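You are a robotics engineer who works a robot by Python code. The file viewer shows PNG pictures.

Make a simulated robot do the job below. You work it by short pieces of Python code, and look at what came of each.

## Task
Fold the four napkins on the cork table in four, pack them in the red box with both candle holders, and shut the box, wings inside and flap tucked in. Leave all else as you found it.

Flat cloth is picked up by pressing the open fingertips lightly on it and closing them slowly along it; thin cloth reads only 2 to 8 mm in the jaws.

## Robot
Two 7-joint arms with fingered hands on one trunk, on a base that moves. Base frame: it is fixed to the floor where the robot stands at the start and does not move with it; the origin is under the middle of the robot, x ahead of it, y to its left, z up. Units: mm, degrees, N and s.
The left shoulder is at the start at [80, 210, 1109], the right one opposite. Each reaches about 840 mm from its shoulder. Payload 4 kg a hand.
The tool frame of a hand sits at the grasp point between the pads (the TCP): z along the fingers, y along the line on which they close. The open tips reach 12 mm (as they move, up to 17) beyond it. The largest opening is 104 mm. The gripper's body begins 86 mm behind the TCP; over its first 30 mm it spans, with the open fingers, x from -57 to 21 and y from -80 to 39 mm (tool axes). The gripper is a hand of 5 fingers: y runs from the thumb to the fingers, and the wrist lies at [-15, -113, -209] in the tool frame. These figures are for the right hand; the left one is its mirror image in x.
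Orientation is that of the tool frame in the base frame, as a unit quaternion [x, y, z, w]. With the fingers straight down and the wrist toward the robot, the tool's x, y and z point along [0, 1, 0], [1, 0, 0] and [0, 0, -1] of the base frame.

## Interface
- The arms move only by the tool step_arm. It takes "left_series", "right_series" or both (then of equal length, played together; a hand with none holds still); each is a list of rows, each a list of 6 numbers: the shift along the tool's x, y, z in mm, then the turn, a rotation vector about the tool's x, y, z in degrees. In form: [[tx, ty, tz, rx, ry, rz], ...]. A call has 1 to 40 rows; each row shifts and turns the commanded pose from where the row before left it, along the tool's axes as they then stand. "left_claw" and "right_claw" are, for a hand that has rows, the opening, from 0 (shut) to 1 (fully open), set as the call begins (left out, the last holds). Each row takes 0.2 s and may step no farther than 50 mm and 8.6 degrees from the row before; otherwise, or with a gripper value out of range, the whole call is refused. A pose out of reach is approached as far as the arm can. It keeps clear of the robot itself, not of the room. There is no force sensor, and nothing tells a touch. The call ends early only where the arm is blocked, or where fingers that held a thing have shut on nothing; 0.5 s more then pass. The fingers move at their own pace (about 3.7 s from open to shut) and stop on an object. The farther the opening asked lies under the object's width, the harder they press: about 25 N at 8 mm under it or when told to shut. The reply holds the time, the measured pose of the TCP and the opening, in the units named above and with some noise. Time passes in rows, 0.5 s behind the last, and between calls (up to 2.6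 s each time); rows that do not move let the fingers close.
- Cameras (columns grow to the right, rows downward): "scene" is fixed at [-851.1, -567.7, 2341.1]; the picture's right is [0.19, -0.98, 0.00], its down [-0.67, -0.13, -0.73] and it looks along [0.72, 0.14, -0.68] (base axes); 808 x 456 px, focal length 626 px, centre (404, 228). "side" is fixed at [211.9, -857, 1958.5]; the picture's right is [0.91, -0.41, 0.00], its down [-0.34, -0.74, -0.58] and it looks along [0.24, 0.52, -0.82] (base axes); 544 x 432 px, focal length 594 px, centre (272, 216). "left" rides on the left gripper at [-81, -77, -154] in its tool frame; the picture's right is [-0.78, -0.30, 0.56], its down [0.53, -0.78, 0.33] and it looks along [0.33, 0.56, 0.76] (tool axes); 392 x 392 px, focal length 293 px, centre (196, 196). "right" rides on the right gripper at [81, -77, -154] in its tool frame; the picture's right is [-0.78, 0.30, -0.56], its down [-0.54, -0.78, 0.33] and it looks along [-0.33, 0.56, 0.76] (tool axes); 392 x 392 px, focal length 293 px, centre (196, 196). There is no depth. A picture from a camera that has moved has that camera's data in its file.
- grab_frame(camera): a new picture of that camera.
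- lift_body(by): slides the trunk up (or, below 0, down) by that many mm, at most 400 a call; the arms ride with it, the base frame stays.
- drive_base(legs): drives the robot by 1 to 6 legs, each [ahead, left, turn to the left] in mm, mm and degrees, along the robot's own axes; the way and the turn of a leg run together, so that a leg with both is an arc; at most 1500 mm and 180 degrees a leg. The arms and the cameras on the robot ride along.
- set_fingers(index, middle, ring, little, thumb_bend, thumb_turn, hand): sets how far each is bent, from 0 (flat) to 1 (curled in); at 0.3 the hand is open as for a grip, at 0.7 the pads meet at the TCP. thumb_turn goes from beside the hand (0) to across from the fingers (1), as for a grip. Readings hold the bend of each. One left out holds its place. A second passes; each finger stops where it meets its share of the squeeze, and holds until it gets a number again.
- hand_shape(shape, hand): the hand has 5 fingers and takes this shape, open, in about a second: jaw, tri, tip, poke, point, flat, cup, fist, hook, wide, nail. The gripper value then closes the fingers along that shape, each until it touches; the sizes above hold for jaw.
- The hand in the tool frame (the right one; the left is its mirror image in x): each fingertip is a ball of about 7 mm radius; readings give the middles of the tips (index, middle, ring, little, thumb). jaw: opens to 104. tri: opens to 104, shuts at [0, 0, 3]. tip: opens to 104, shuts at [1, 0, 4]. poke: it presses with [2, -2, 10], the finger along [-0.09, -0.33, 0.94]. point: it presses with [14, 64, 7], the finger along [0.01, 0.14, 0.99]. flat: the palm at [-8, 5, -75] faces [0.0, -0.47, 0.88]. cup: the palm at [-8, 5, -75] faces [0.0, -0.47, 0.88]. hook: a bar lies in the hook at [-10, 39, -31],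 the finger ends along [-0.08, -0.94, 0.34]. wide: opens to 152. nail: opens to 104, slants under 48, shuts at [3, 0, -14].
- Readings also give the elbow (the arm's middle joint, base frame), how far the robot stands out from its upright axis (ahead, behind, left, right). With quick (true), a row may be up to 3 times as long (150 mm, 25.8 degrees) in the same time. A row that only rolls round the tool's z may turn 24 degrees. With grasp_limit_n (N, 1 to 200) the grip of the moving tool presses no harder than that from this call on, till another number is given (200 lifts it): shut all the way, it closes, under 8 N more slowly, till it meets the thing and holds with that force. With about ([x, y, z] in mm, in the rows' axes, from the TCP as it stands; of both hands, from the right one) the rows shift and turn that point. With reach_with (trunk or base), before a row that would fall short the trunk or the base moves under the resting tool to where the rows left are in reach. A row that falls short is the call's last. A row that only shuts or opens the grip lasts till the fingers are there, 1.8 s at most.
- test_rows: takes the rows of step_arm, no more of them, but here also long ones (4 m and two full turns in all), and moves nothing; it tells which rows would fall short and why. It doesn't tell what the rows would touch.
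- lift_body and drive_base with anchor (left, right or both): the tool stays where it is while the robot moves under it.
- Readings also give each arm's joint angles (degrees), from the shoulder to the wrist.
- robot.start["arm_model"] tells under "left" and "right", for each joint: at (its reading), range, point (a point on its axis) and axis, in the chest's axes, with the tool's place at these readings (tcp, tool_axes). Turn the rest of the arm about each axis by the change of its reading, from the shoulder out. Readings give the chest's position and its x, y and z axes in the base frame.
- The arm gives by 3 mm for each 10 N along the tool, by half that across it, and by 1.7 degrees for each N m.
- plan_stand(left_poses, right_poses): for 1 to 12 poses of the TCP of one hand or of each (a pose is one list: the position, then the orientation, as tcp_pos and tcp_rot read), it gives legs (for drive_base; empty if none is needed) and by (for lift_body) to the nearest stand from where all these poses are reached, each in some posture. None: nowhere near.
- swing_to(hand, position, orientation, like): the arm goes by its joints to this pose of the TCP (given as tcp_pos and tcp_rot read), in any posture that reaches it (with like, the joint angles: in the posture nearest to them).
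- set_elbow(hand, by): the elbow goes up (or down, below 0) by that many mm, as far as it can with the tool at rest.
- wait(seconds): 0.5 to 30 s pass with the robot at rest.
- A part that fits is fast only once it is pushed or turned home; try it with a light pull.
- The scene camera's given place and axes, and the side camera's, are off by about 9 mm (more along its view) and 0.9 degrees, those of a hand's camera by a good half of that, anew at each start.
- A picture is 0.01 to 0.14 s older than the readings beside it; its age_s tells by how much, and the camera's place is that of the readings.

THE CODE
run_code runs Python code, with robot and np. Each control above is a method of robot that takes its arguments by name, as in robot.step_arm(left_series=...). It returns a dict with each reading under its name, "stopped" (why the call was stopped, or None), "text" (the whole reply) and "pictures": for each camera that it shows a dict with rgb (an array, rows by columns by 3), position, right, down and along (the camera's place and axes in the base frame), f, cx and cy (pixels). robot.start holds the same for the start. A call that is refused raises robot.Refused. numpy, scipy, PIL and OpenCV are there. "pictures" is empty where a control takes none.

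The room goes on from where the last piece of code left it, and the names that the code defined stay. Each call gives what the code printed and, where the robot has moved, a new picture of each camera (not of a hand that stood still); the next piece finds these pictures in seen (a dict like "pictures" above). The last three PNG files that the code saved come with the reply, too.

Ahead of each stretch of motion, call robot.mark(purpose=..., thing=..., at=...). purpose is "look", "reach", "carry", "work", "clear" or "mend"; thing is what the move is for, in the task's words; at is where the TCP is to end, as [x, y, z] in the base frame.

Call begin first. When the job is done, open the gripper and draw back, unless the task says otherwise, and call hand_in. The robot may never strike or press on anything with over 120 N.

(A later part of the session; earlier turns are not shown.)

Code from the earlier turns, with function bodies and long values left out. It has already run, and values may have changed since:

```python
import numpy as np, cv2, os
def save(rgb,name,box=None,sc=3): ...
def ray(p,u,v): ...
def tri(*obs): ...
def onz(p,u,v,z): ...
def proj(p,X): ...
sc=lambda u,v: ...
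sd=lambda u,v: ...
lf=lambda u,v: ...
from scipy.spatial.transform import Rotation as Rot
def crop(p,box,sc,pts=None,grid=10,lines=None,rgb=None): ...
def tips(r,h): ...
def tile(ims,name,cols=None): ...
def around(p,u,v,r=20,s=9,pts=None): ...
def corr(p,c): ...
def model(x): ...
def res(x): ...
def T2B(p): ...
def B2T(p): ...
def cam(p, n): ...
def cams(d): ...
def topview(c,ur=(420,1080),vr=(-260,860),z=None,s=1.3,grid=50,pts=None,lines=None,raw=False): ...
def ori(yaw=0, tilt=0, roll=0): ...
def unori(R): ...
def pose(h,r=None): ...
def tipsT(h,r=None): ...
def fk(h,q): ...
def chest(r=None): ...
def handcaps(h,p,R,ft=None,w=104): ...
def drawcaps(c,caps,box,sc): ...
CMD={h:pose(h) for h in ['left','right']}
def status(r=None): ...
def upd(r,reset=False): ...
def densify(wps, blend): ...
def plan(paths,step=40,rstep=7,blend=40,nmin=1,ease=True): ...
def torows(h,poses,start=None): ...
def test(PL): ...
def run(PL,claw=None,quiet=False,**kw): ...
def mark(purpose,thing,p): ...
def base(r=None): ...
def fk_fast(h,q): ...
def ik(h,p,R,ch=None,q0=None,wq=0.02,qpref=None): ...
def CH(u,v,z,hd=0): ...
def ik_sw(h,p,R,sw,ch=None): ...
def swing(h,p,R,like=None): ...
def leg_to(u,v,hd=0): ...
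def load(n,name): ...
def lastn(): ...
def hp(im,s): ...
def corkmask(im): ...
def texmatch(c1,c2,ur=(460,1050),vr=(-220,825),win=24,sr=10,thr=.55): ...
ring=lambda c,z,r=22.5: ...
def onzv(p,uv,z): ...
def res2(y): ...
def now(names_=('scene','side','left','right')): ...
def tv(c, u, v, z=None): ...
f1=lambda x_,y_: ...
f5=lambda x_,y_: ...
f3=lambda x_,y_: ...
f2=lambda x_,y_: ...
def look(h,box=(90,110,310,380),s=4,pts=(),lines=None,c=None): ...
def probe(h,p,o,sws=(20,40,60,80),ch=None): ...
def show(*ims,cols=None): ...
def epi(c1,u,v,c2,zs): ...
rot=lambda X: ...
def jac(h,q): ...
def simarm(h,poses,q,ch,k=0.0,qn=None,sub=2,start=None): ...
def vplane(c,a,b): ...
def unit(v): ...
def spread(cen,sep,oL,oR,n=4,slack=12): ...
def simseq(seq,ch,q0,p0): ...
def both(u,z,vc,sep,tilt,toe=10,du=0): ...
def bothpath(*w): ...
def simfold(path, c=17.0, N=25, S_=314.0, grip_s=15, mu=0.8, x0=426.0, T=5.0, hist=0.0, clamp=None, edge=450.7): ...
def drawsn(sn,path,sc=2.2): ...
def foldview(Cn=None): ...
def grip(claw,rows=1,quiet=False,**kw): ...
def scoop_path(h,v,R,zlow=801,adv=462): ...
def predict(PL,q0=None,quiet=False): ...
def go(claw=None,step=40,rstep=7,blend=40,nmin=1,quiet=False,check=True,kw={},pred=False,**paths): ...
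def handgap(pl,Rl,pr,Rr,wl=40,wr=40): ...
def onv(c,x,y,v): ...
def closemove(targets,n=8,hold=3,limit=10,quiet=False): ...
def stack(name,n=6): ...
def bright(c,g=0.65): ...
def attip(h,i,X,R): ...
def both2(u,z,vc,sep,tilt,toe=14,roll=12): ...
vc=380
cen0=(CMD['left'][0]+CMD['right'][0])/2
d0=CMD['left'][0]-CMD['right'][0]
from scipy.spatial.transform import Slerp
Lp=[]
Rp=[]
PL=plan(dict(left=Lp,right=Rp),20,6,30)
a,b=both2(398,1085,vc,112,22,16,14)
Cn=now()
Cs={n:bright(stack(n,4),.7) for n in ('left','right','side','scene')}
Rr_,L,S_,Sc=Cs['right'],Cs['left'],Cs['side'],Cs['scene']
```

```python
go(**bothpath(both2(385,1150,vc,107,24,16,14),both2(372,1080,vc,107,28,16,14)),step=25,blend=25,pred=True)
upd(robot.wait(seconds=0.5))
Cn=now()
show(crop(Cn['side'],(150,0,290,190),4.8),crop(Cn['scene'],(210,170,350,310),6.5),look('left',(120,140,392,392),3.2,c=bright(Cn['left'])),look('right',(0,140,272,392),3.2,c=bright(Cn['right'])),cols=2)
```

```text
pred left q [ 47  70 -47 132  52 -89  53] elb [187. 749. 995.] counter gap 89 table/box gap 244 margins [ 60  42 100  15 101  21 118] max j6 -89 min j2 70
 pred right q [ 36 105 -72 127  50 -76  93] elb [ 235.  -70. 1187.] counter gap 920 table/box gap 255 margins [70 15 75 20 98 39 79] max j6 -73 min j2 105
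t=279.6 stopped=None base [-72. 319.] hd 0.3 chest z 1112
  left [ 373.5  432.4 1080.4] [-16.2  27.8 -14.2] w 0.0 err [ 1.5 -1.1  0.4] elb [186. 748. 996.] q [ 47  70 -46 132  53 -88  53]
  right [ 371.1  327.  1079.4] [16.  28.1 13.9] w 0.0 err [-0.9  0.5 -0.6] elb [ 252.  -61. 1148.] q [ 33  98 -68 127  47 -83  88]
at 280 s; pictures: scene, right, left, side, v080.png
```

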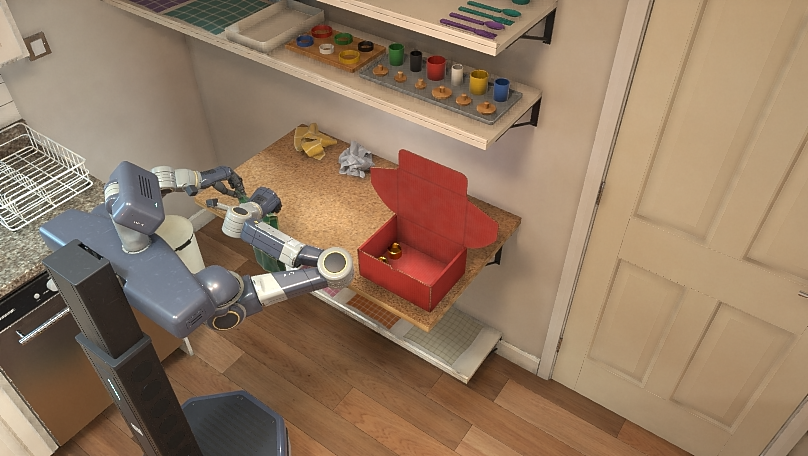

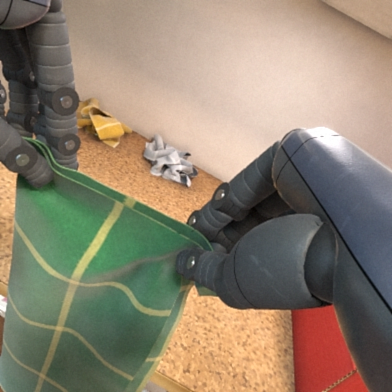

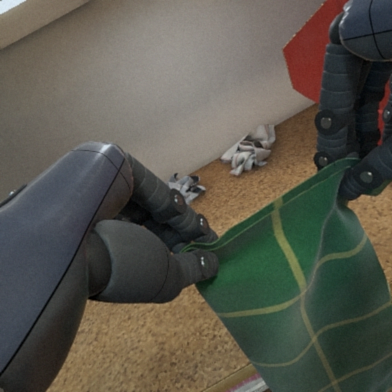

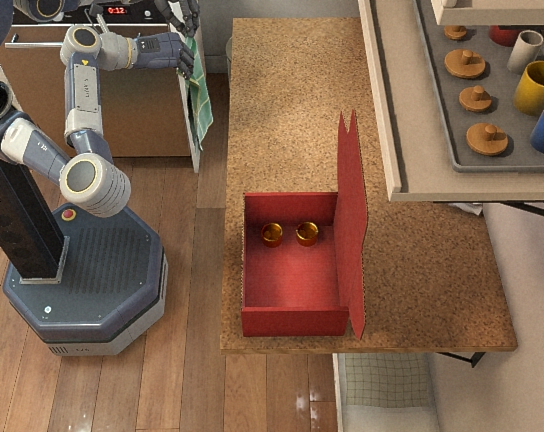

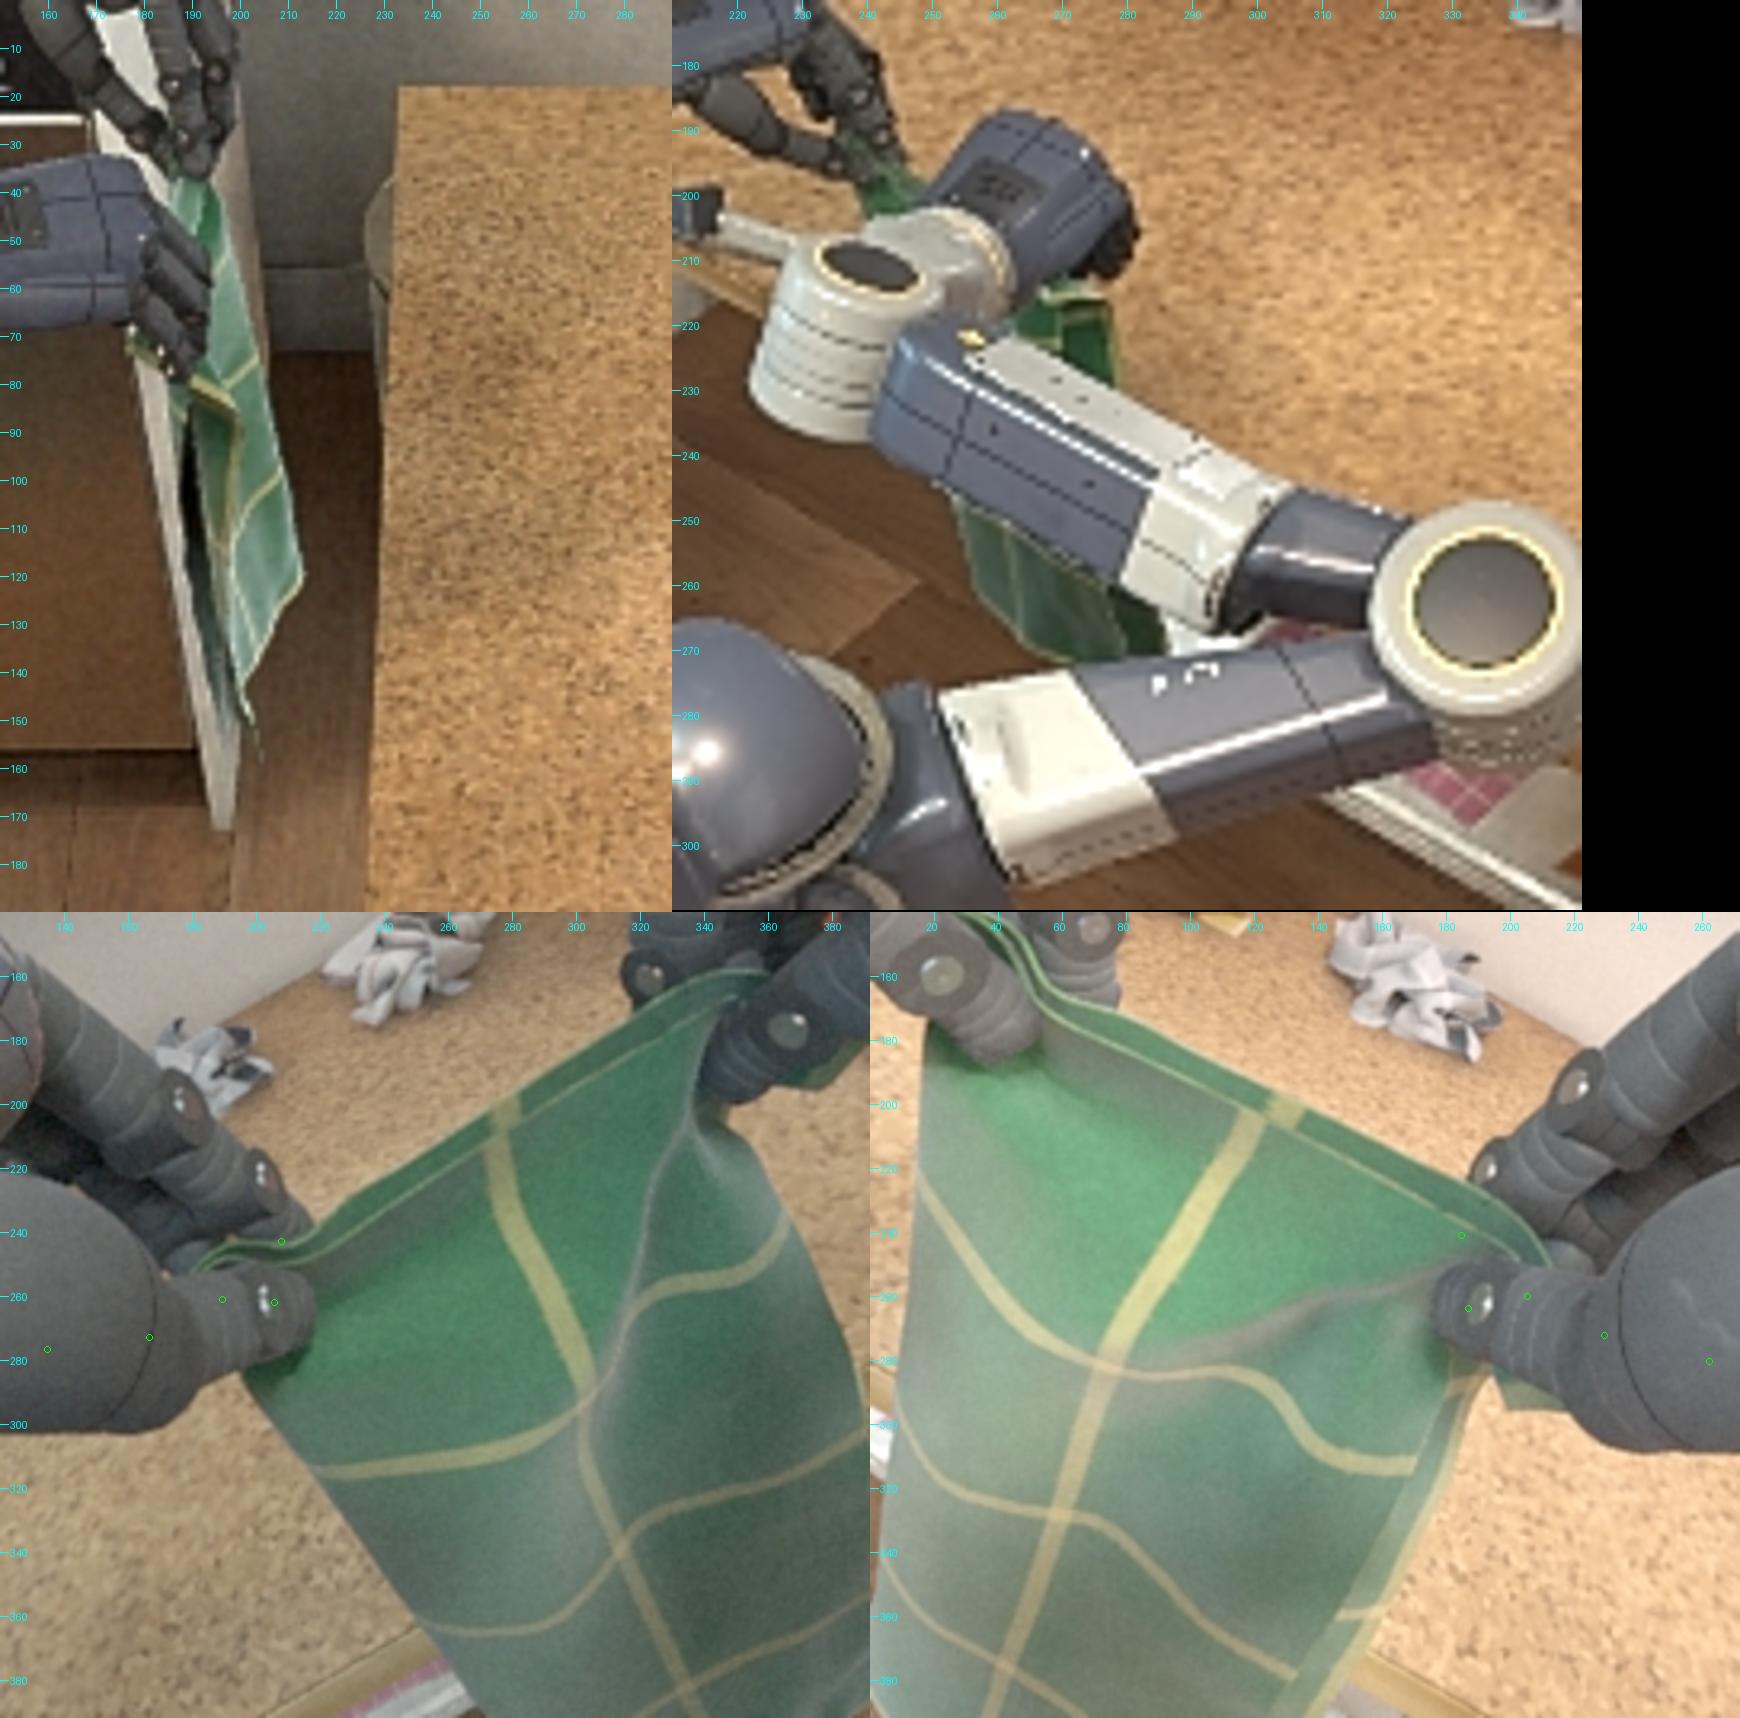

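```python
def both3(u,z,vc,sep,tilt,toe=19,rl=18,rr=2):
    return ((u,vc+sep/2,z),ori(-toe,tilt,-rl)),((u,vc-sep/2,z),ori(toe,tilt,rr))
print([handgap(*both3(420,1000,350,107,tl)[0],*both3(420,1000,350,107,tl)[1],0,0) for tl in (22,25,30,38)])
vc=370
mark('work','green napkin',(700,vc,868))
go(**bothpath(both3(415,1005,vc,107,28),both3(540,915,vc,107,25),both3(700,868,vc,107,25)),step=[28,25,22],blend=50,pred=True)
Cn=foldview()
show(topview(Cn['side'],(380,760),(230,510),s=2.6),topview(Cn['scene'],(380,760),(230,510),s=2.6))
```

```text
[(45, 17, 17), (46, 17, 17), (48, 17, 17), (49, 17, 17)]
 pred left q [ 20  65 -59  44  71 -30  -3] elb [256. 643. 976.] counter gap 76 table/box gap 177 margins [ 55  57  82  15  93  29 120] max j6 -30 min j2 50
 pred right q [  10   83 -102   45   50  -21   51] elb [ 302.   48. 1080.] counter gap 780 table/box gap 132 margins [ 73  27  45  20 114  35  85] max j6 -21 min j2 83
t=285.3 stopped=None base [-72. 319.] hd 0.3 chest z 1114
  left [701.6 422.3 867.5] [-19.1  25.  -18.2] w 0.0 err [ 1.6 -1.2 -0.5] elb [254. 640. 974.] q [ 20  64 -57  45  70 -31  -3]
  right [699.7 315.8 869. ] [19.1 25.3  1.7] w 0.0 err [-0.3 -0.7  1. ] elb [ 300.   42. 1082.] q [  10   83 -102   47   47  -22   54]
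at 285 s; pictures: scene, right, left, side, v081.png, v082.png
```

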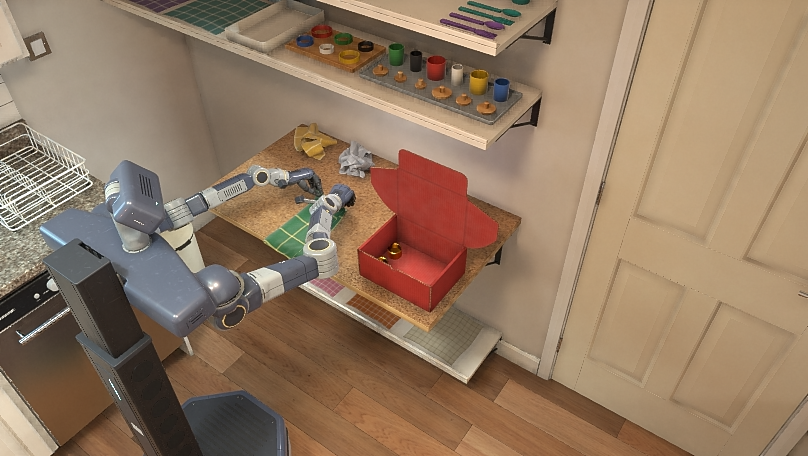

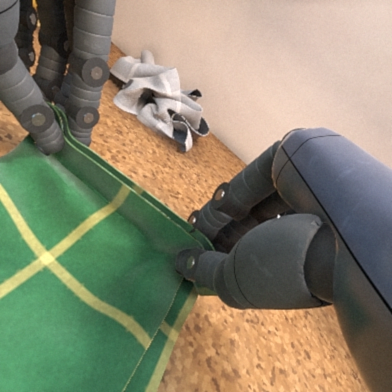

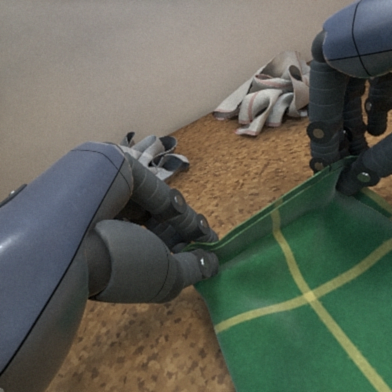

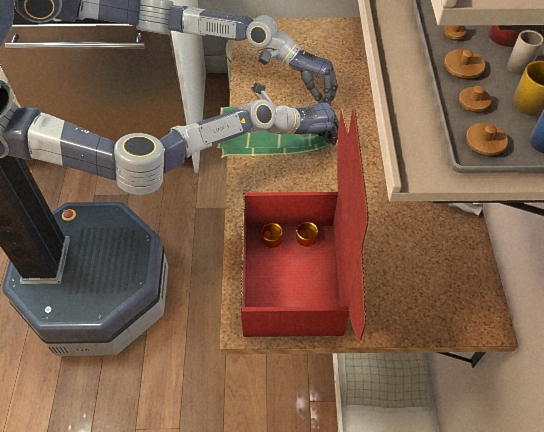

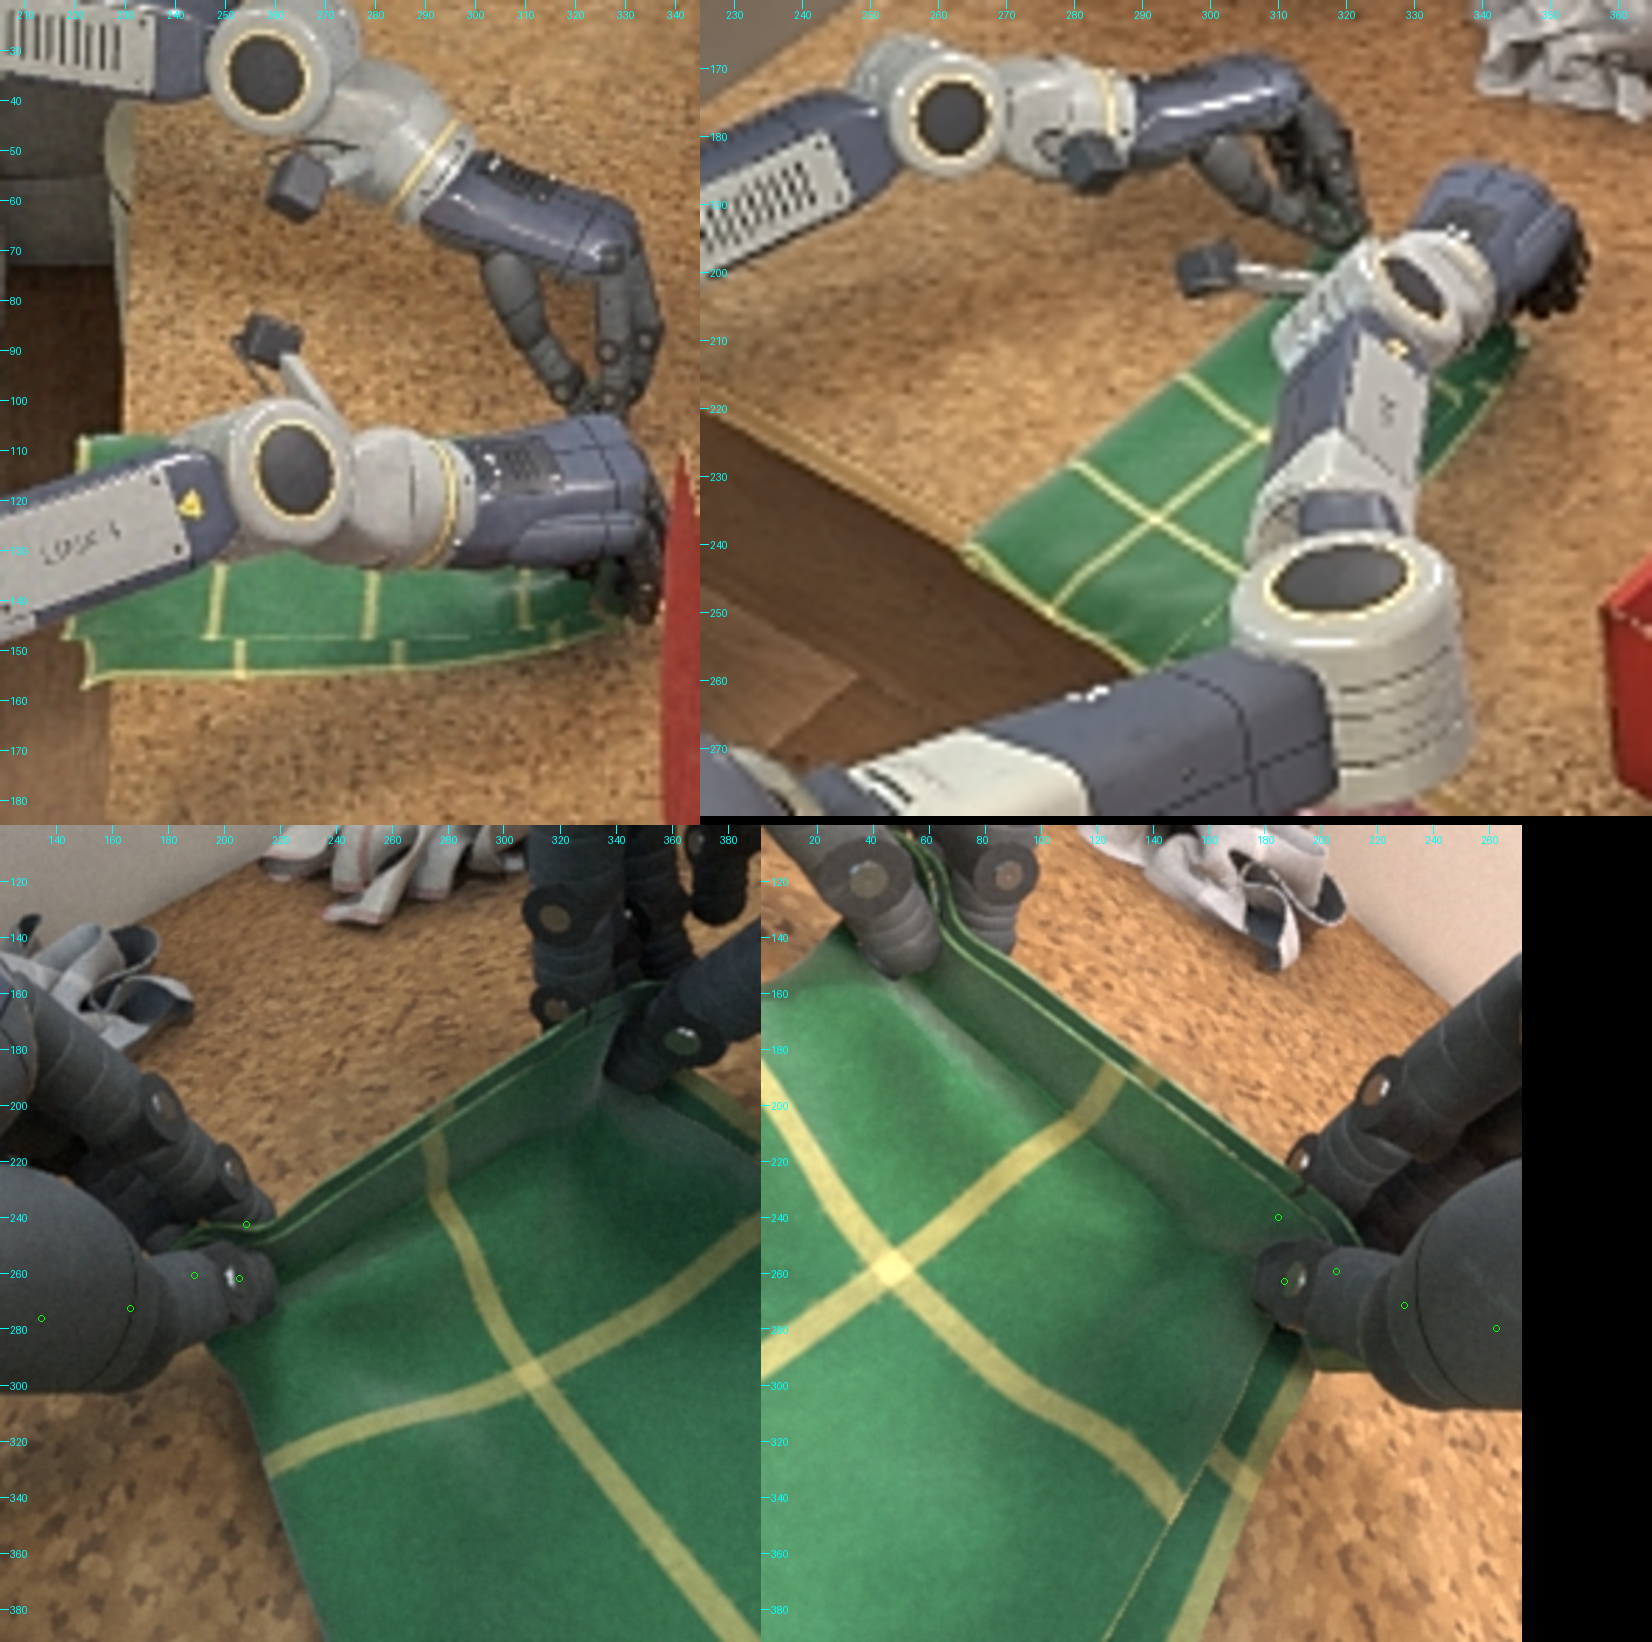

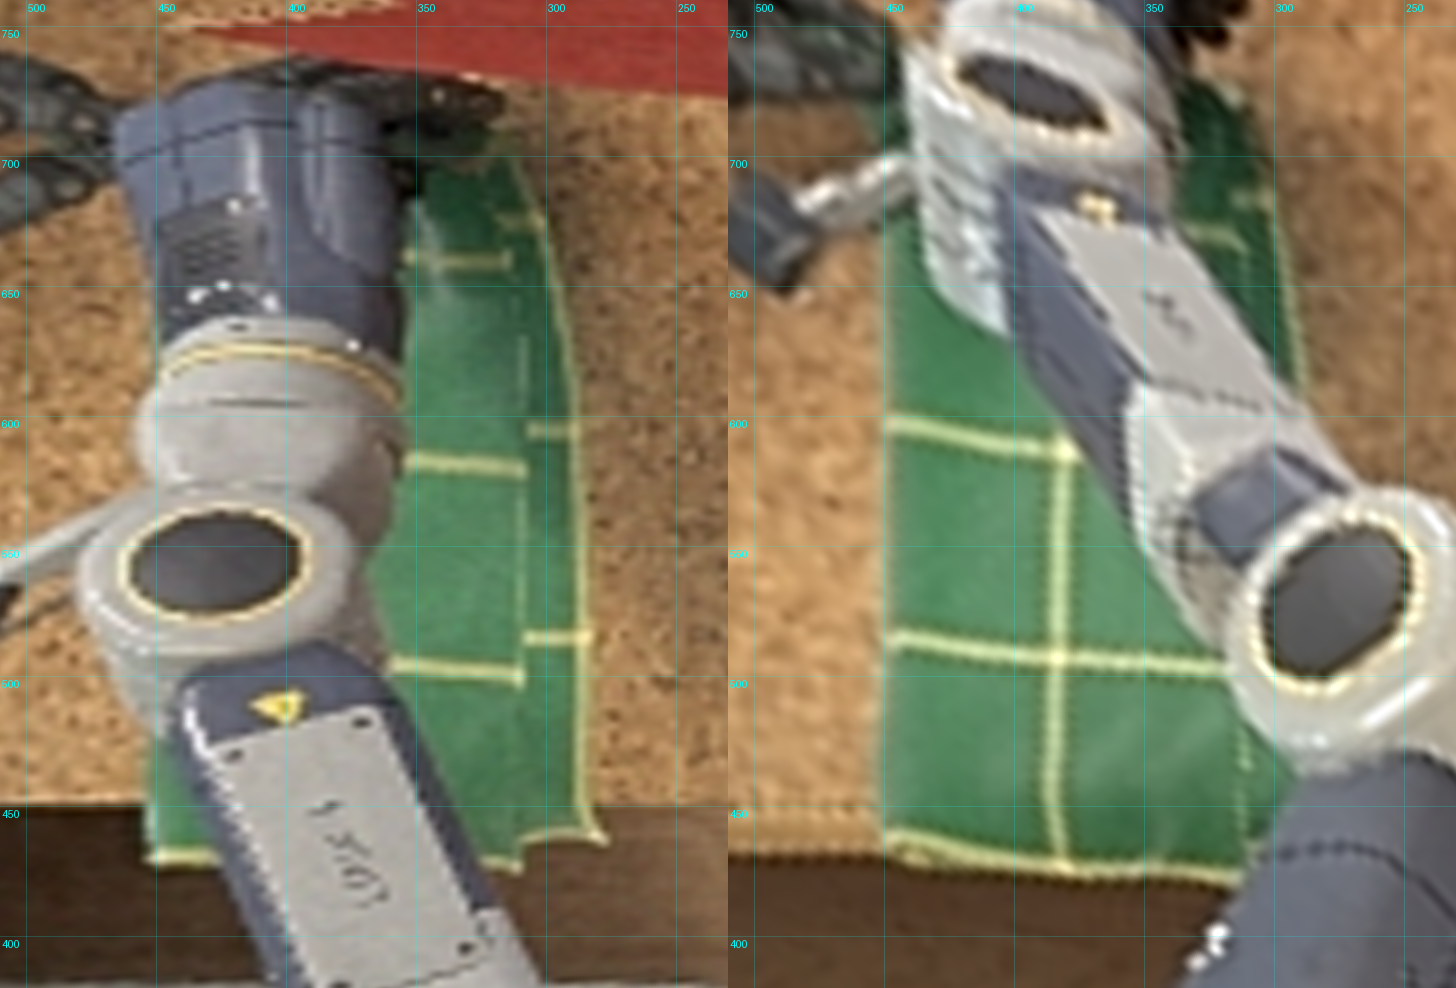

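```python
mark('work','green napkin',(449,vc,842))
go(**bothpath(both3(650,903,vc,107,30),both3(575,900,vc,107,35),both3(505,872,vc,107,38),both3(452,844,vc,107,40)),step=[20,22,20,14],blend=30,pred=True)
Cn=foldview()
show(topview(Cn['side'],(380,660),(230,510),s=3),topview(Cn['scene'],(380,660),(230,510),s=3))
```

```text
pred left q [  96   14 -107  110   30  -29    2] elb [-17. 612. 823.] counter gap 124 table/box gap 177 margins [ 11  60  40  37  97  80 148] max j6 -29 min j2 13
 pred right q [  44   51 -109  108  -28  -53   86] elb [171. -63. 932.] counter gap 790 table/box gap 133 margins [ 63  41  38  39 120  62  86] max j6 -22 min j2 51
t=289.2 stopped=None base [-72. 319.] hd 0.3 chest z 1113
  left [453.5 422.  844. ] [-19.2  39.8 -18.3] w 0.0 err [ 1.5 -1.5  0. ] elb [-16. 615. 825.] q [  94   15 -105  110   31  -29    3]
  right [450.8 315.5 844.7] [18.9 39.9  2. ] w 0.0 err [-1.2 -1.   0.7] elb [171. -64. 933.] q [  44   52 -109  109  -28  -54   86]
at 289 s; pictures: scene, right, left, side, v083.png, v084.png
```

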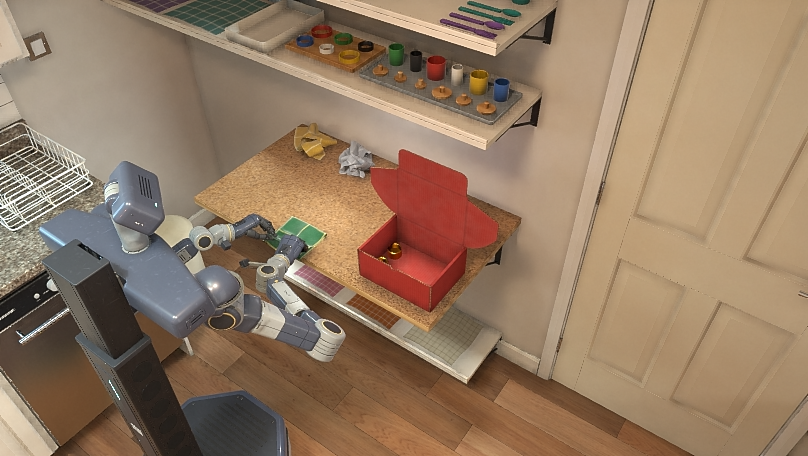

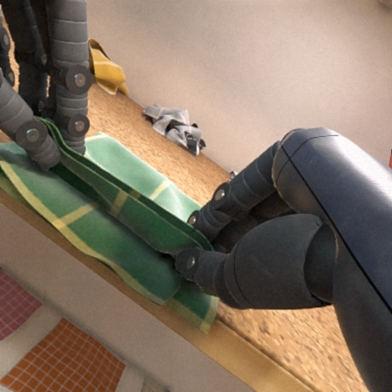

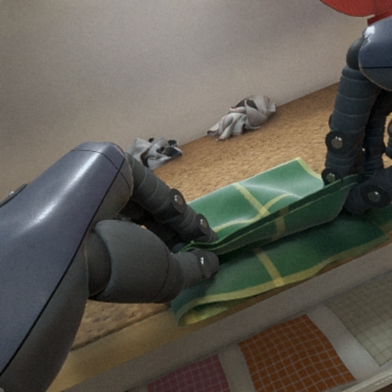

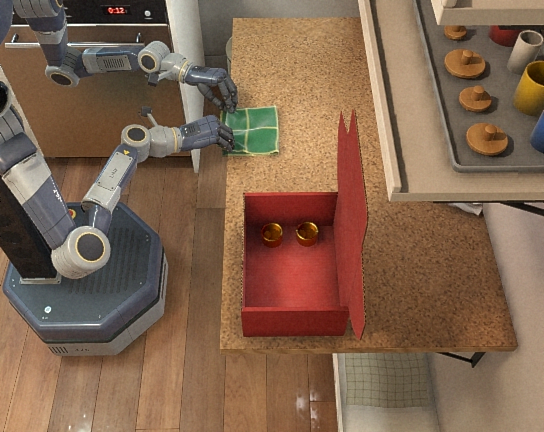

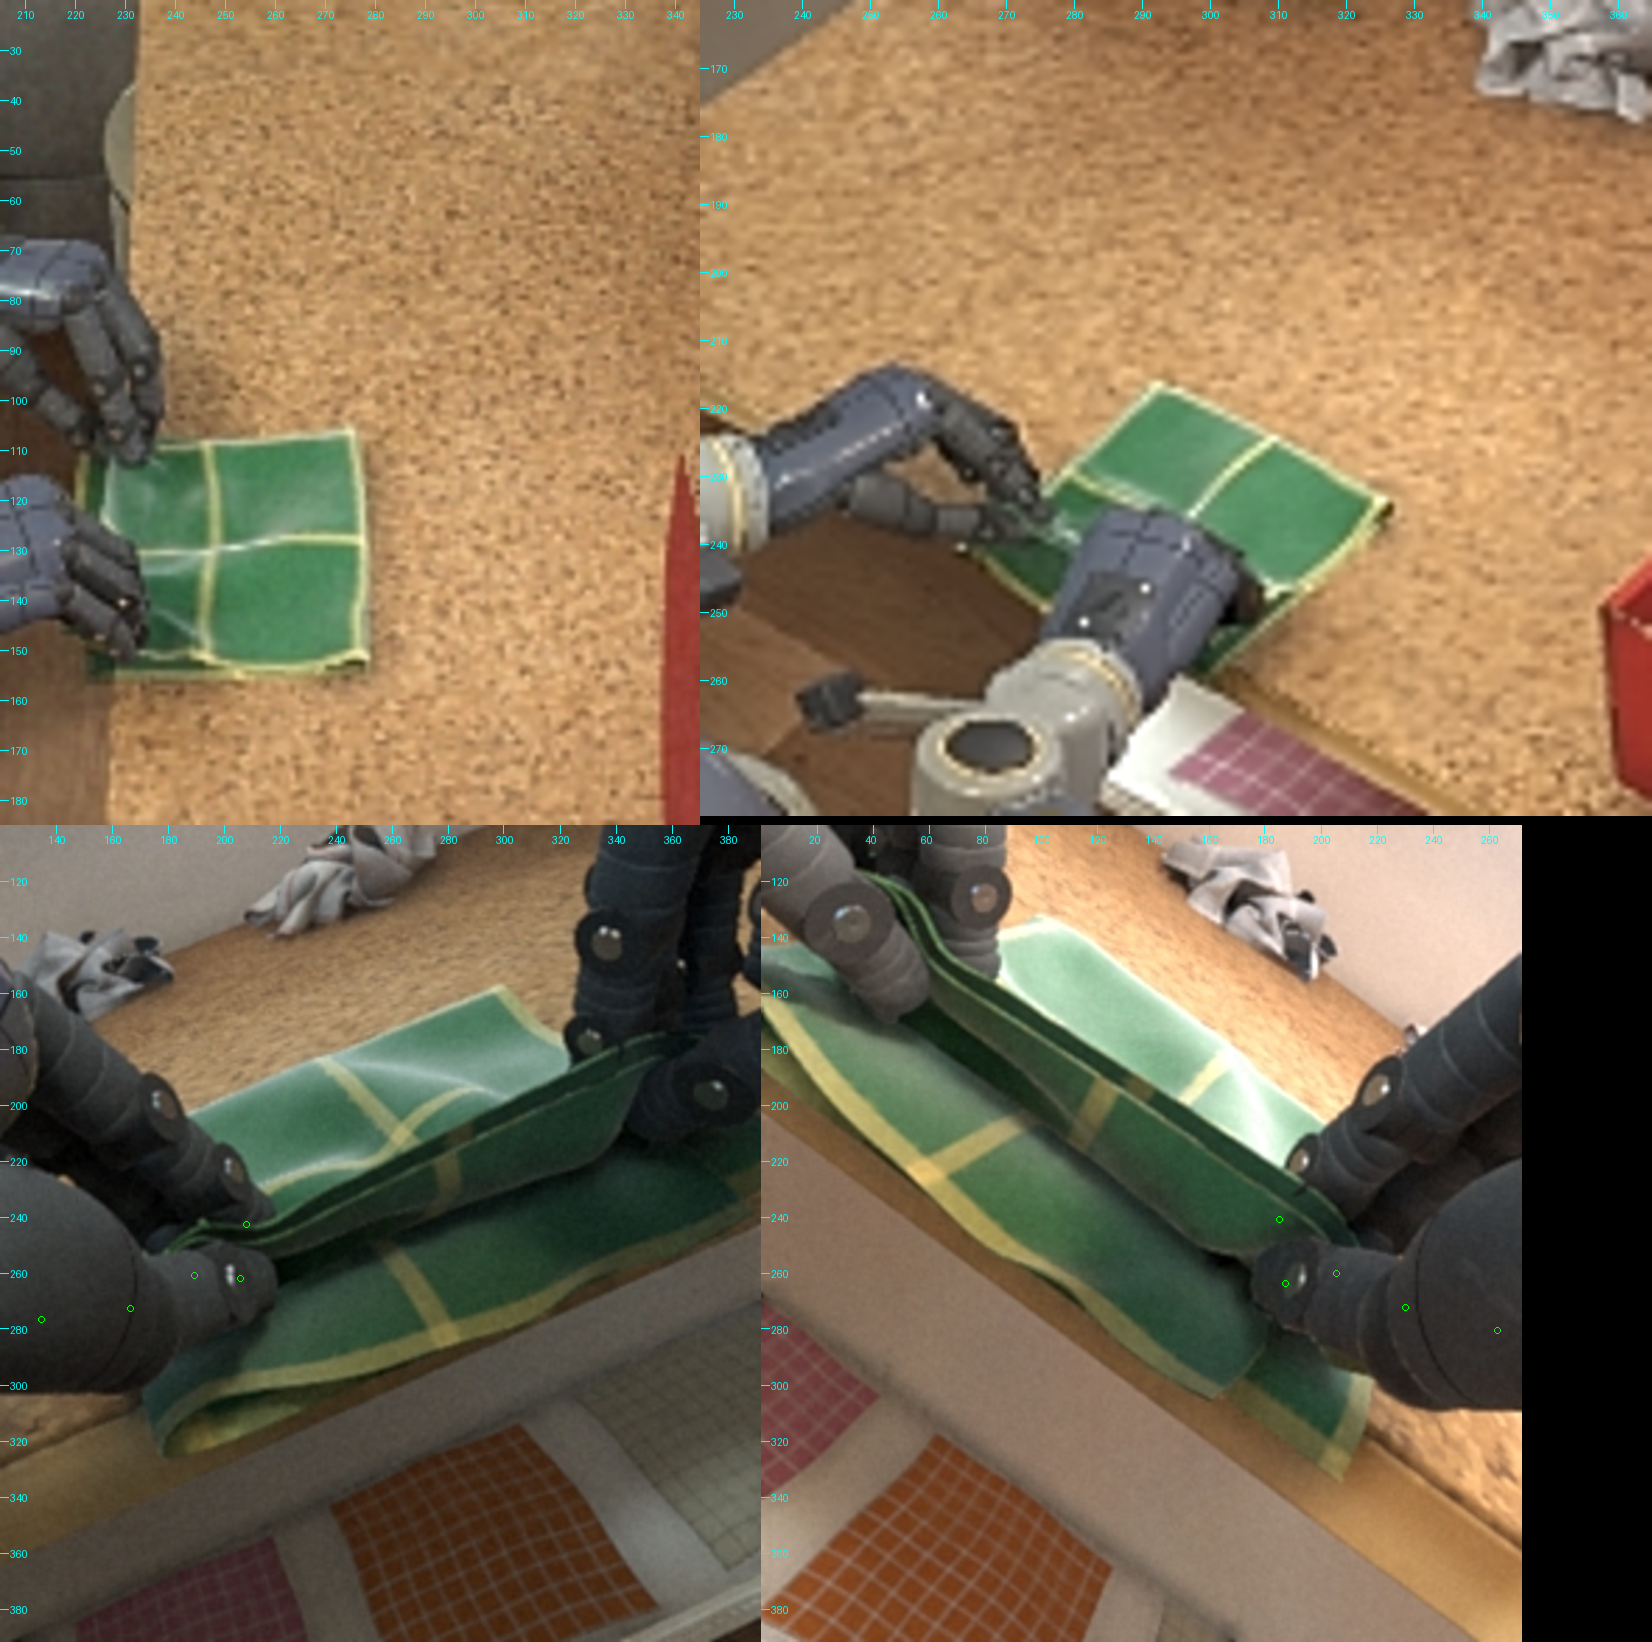

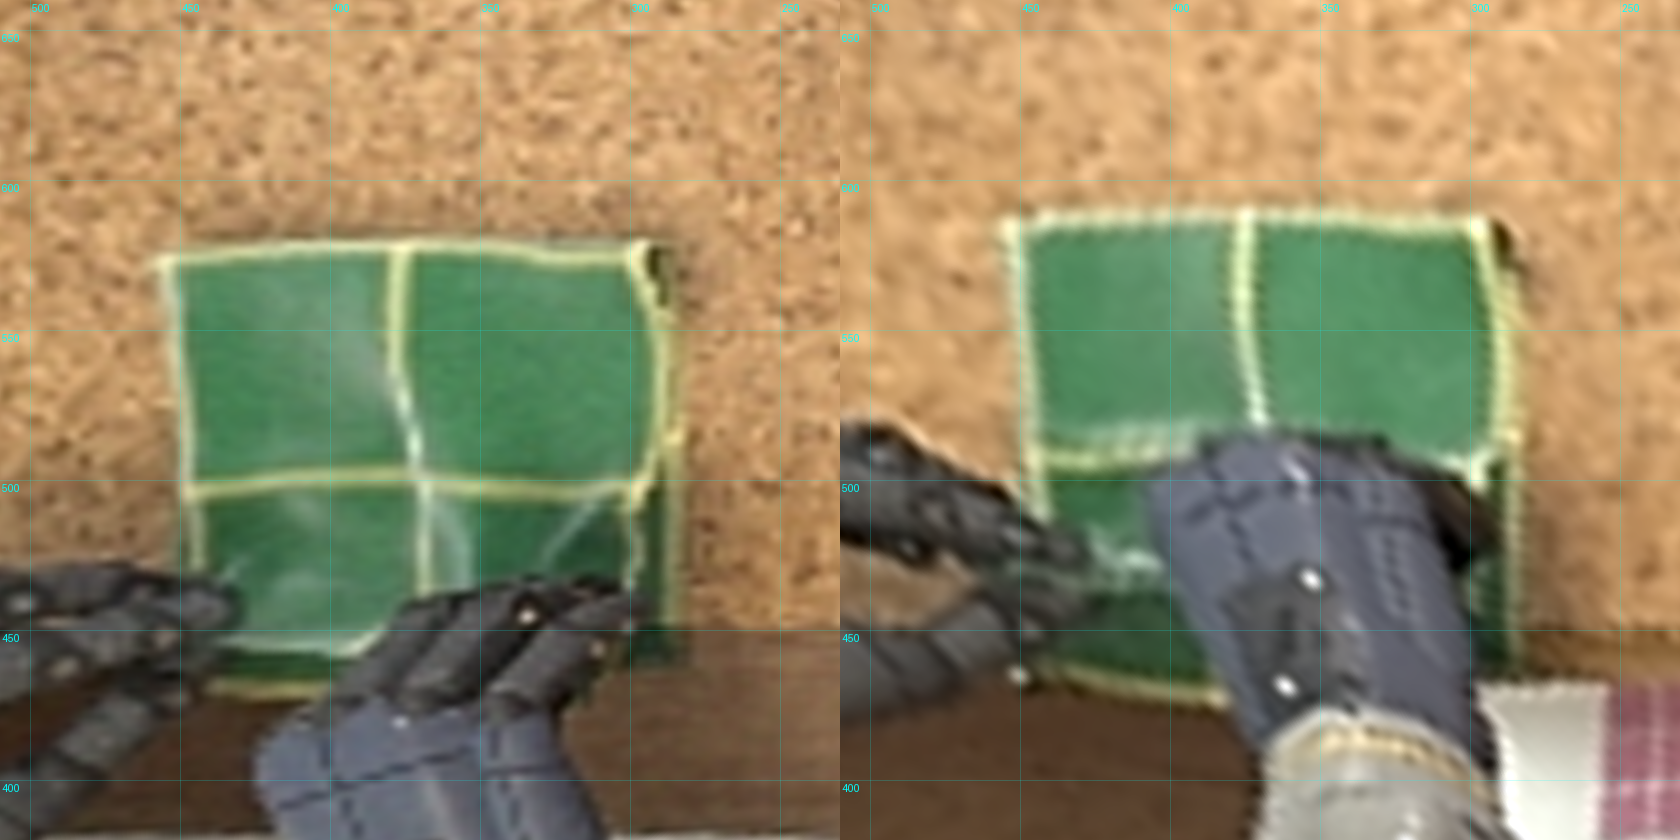

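```python
mark('clear','green napkin',(440,vc,850))
a,b=both3(442,850,vc,112,40)
go(left=[a],right=[b],claw=dict(left=.3,right=.3),step=3,nmin=6,pred=True)
Cn=now()
show(crop(Cn['side'],(200,80,300,180),8),crop(Cn['scene'],(240,200,340,290),8.5),look('left',(120,140,392,392),3.2,c=bright(Cn['left'])),look('right',(0,140,272,392),3.2,c=bright(Cn['right'])),cols=2)
```

```text
pred left q [  99   16 -110  113   29  -29    5] elb [-23. 623. 827.] counter gap 185 table/box gap 395 margins [  8  81  37  34 134  86 167] max j6 -29 min j2 15
 pred right q [  45   52 -110  111  -28  -55   85] elb [168. -67. 935.] counter gap 872 table/box gap 207 margins [ 62  72  37  36 136  60  86] max j6 -53 min j2 52
t=290.7 stopped=None base [-72. 319.] hd 0.3 chest z 1114
  left [443.8 424.4 849.9] [-19.2  39.7 -18.2] w 31.3 err [ 1.8 -1.6 -0.1] elb [-19. 641. 834.] q [  94   20 -108  112   26  -28   12]
  right [441.7 312.8 850.9] [18.9 39.9  2. ] w 31.9 err [-0.3 -1.2  0.9] elb [168. -68. 935.] q [  45   52 -110  111  -28  -55   85]
at 291 s; pictures: scene, right, left, side, v085.png
```

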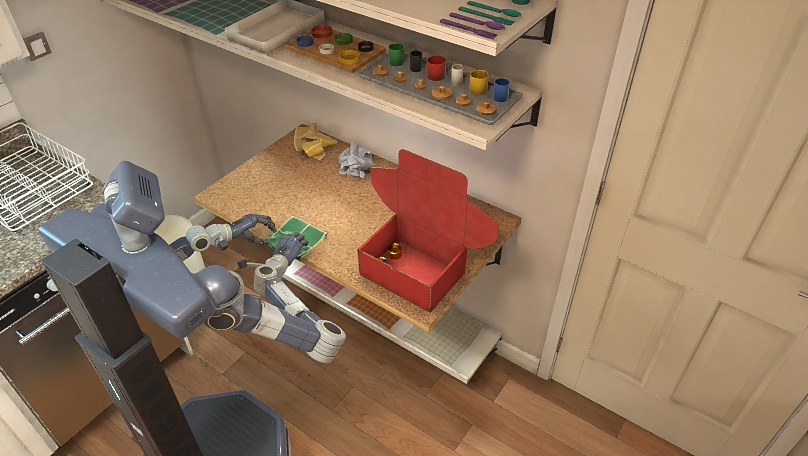

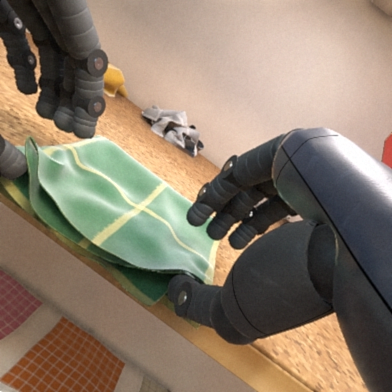

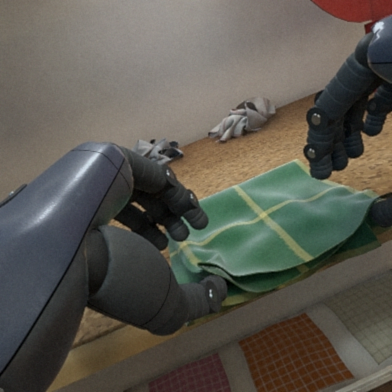

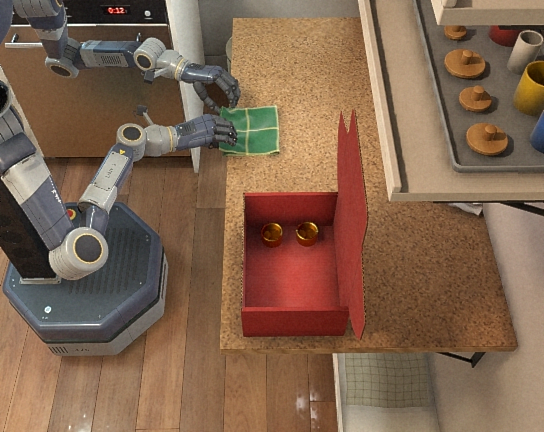

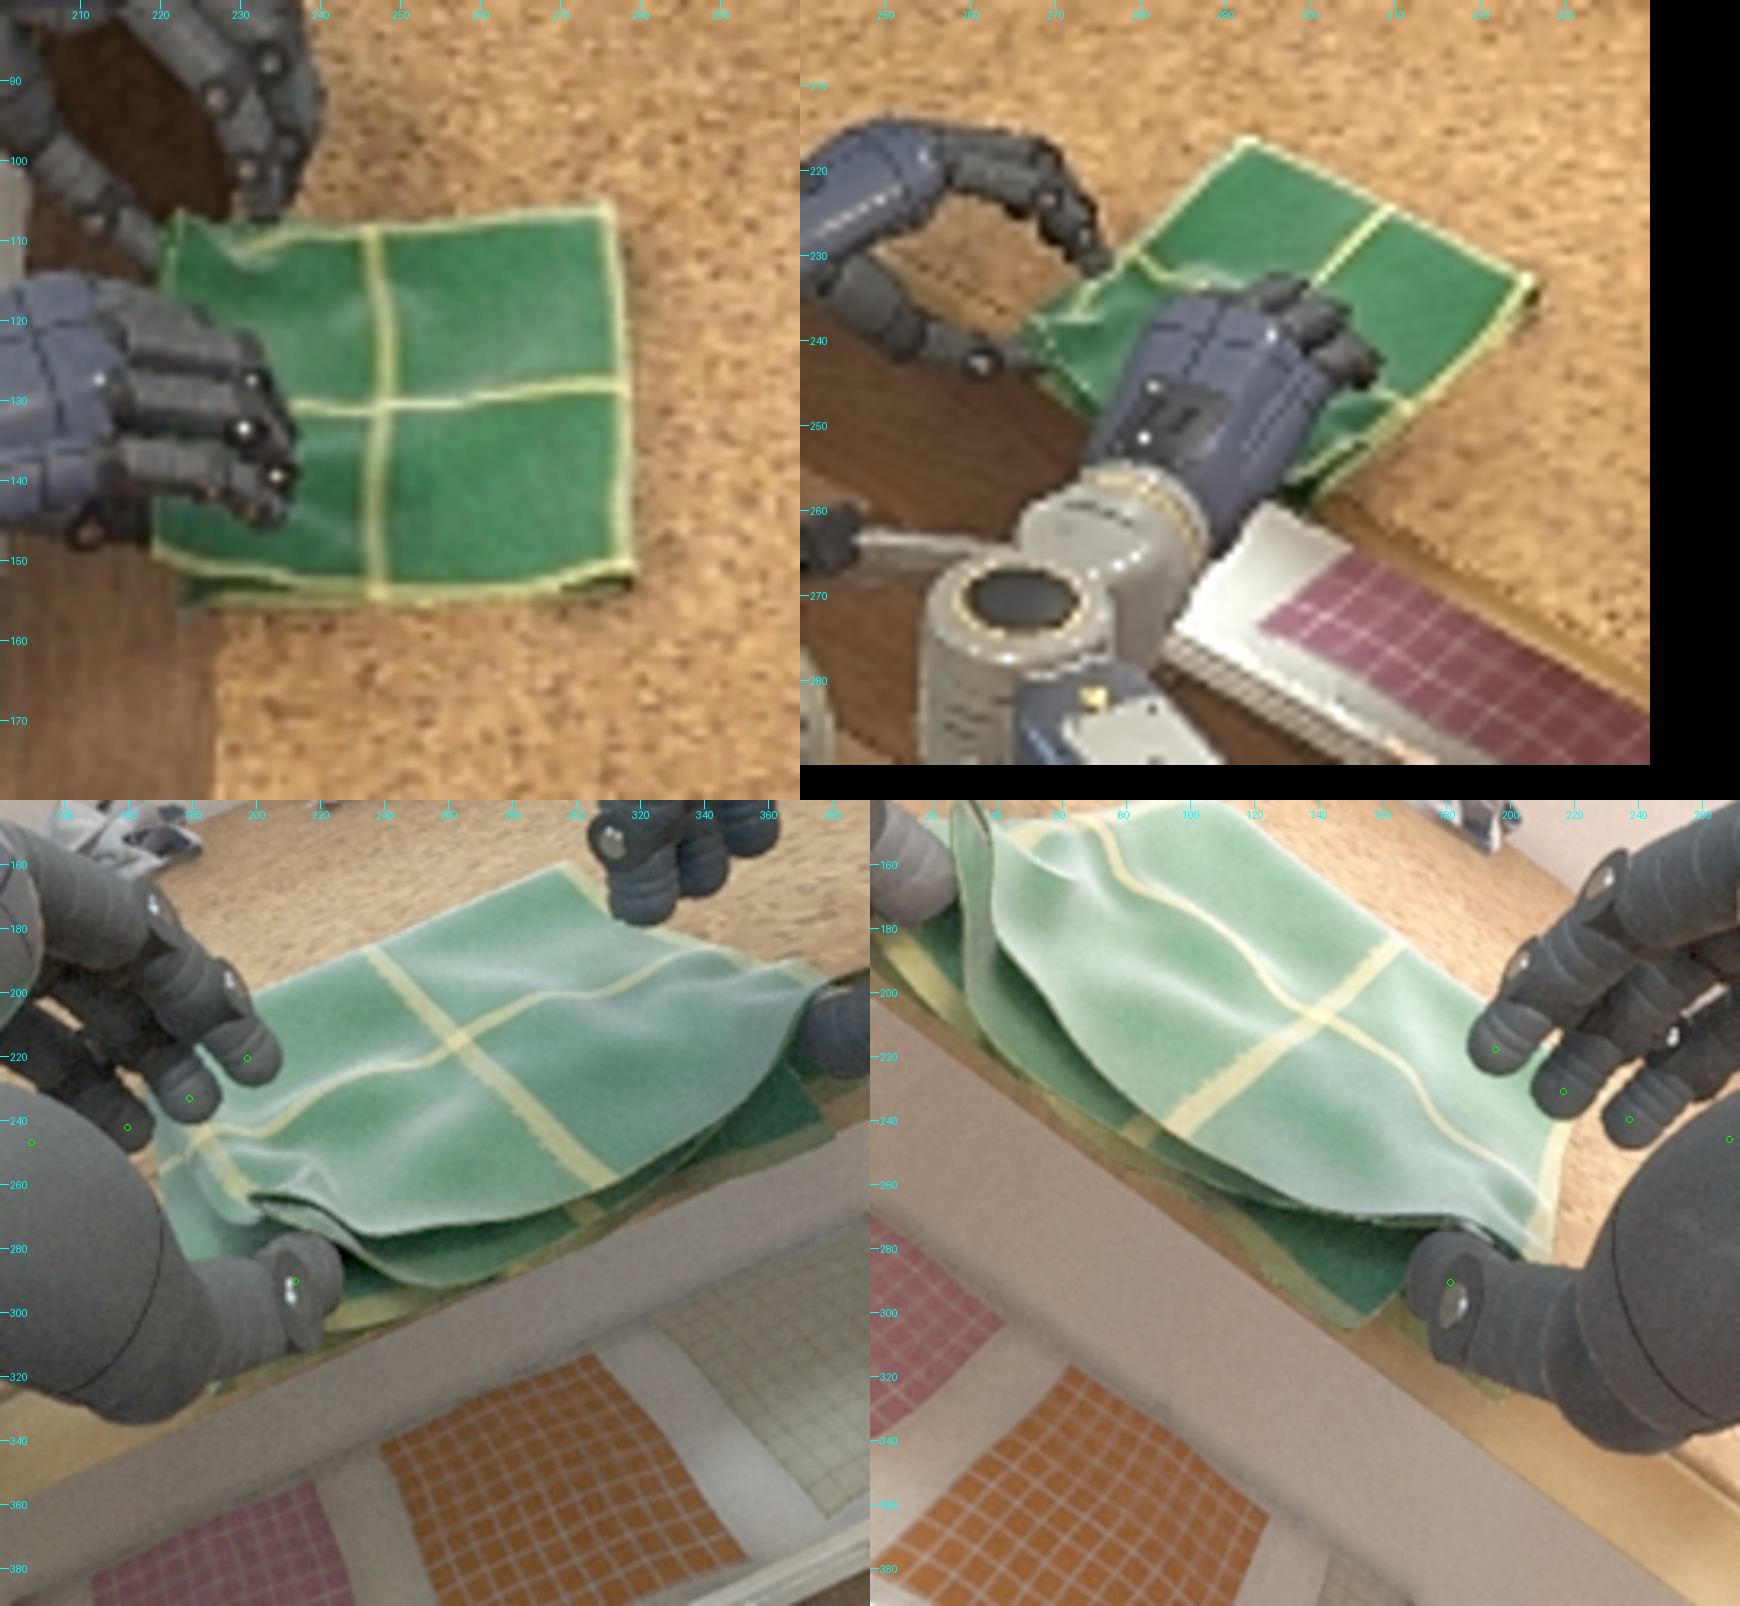

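```python
mark('reach','green napkin',(430,378,818))
go(left=[((432,445,850),ori(-19,40,-18)),((432,490,862),ori(-19,36,-15)),((470,520,950),ori(-16,22,-8)),((500,530,1000),ori(-15,15,-5))],
   right=[((424,313,850),ori(18,42,2)),((410,335,838),ori(16,44,1)),((412,376,821),ori(14,45,0)),((430,378,818),ori(14,45,0))],claw=dict(right=.56),step=[7,18,25,22],blend=15,pred=True)
print(tipsT('right').round(1))
Cn=now()
show(crop(Cn['side'],(200,80,300,180),8),crop(Cn['scene'],(240,200,340,290),8.5),look('right',(60,130,300,370),3.6,c=bright(Cn['right'])),topview(Cn['side'],(380,660),(230,510),s=3),cols=2)
```

```text
pred left q [ 55  74 -63 101  61 -70  25] elb [ 160.  780. 1021.] counter gap 46 table/box gap 281 margins [  9  50  35  31 103  45 146] max j6 -26 min j2 20
 pred right q [  28   37 -105   99  -46  -65   88] elb [165.  11. 879.] counter gap 797 table/box gap 213 margins [ 60  72  32  35 117  48  84] max j6 -55 min j2 37
t=294.0 stopped=None base [-72. 319.] hd 0.3 chest z 1112
  left [ 501.1  529.6 1000.5] [-15.2  15.   -5.2] w 31.3 err [ 1.1 -0.4  0.5] elb [ 154.  787. 1037.] q [ 56  77 -65 101  63 -67  26]
  right [429.6 378.2 819.1] [14.1 44.8  0. ] w 57.8 err [-0.4  0.2  1.1] elb [167.  10. 878.] q [  28   38 -104  100  -45  -66   88]
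[[455.4 391.6 841.6]
 [460.2 374.7 842.3]
 [461.  358.1 844.4]
 [457.9 341.8 855.6]
 [405.5 372.3 789.6]]
at 294 s; pictures: scene, right, left, side, v086.png
```

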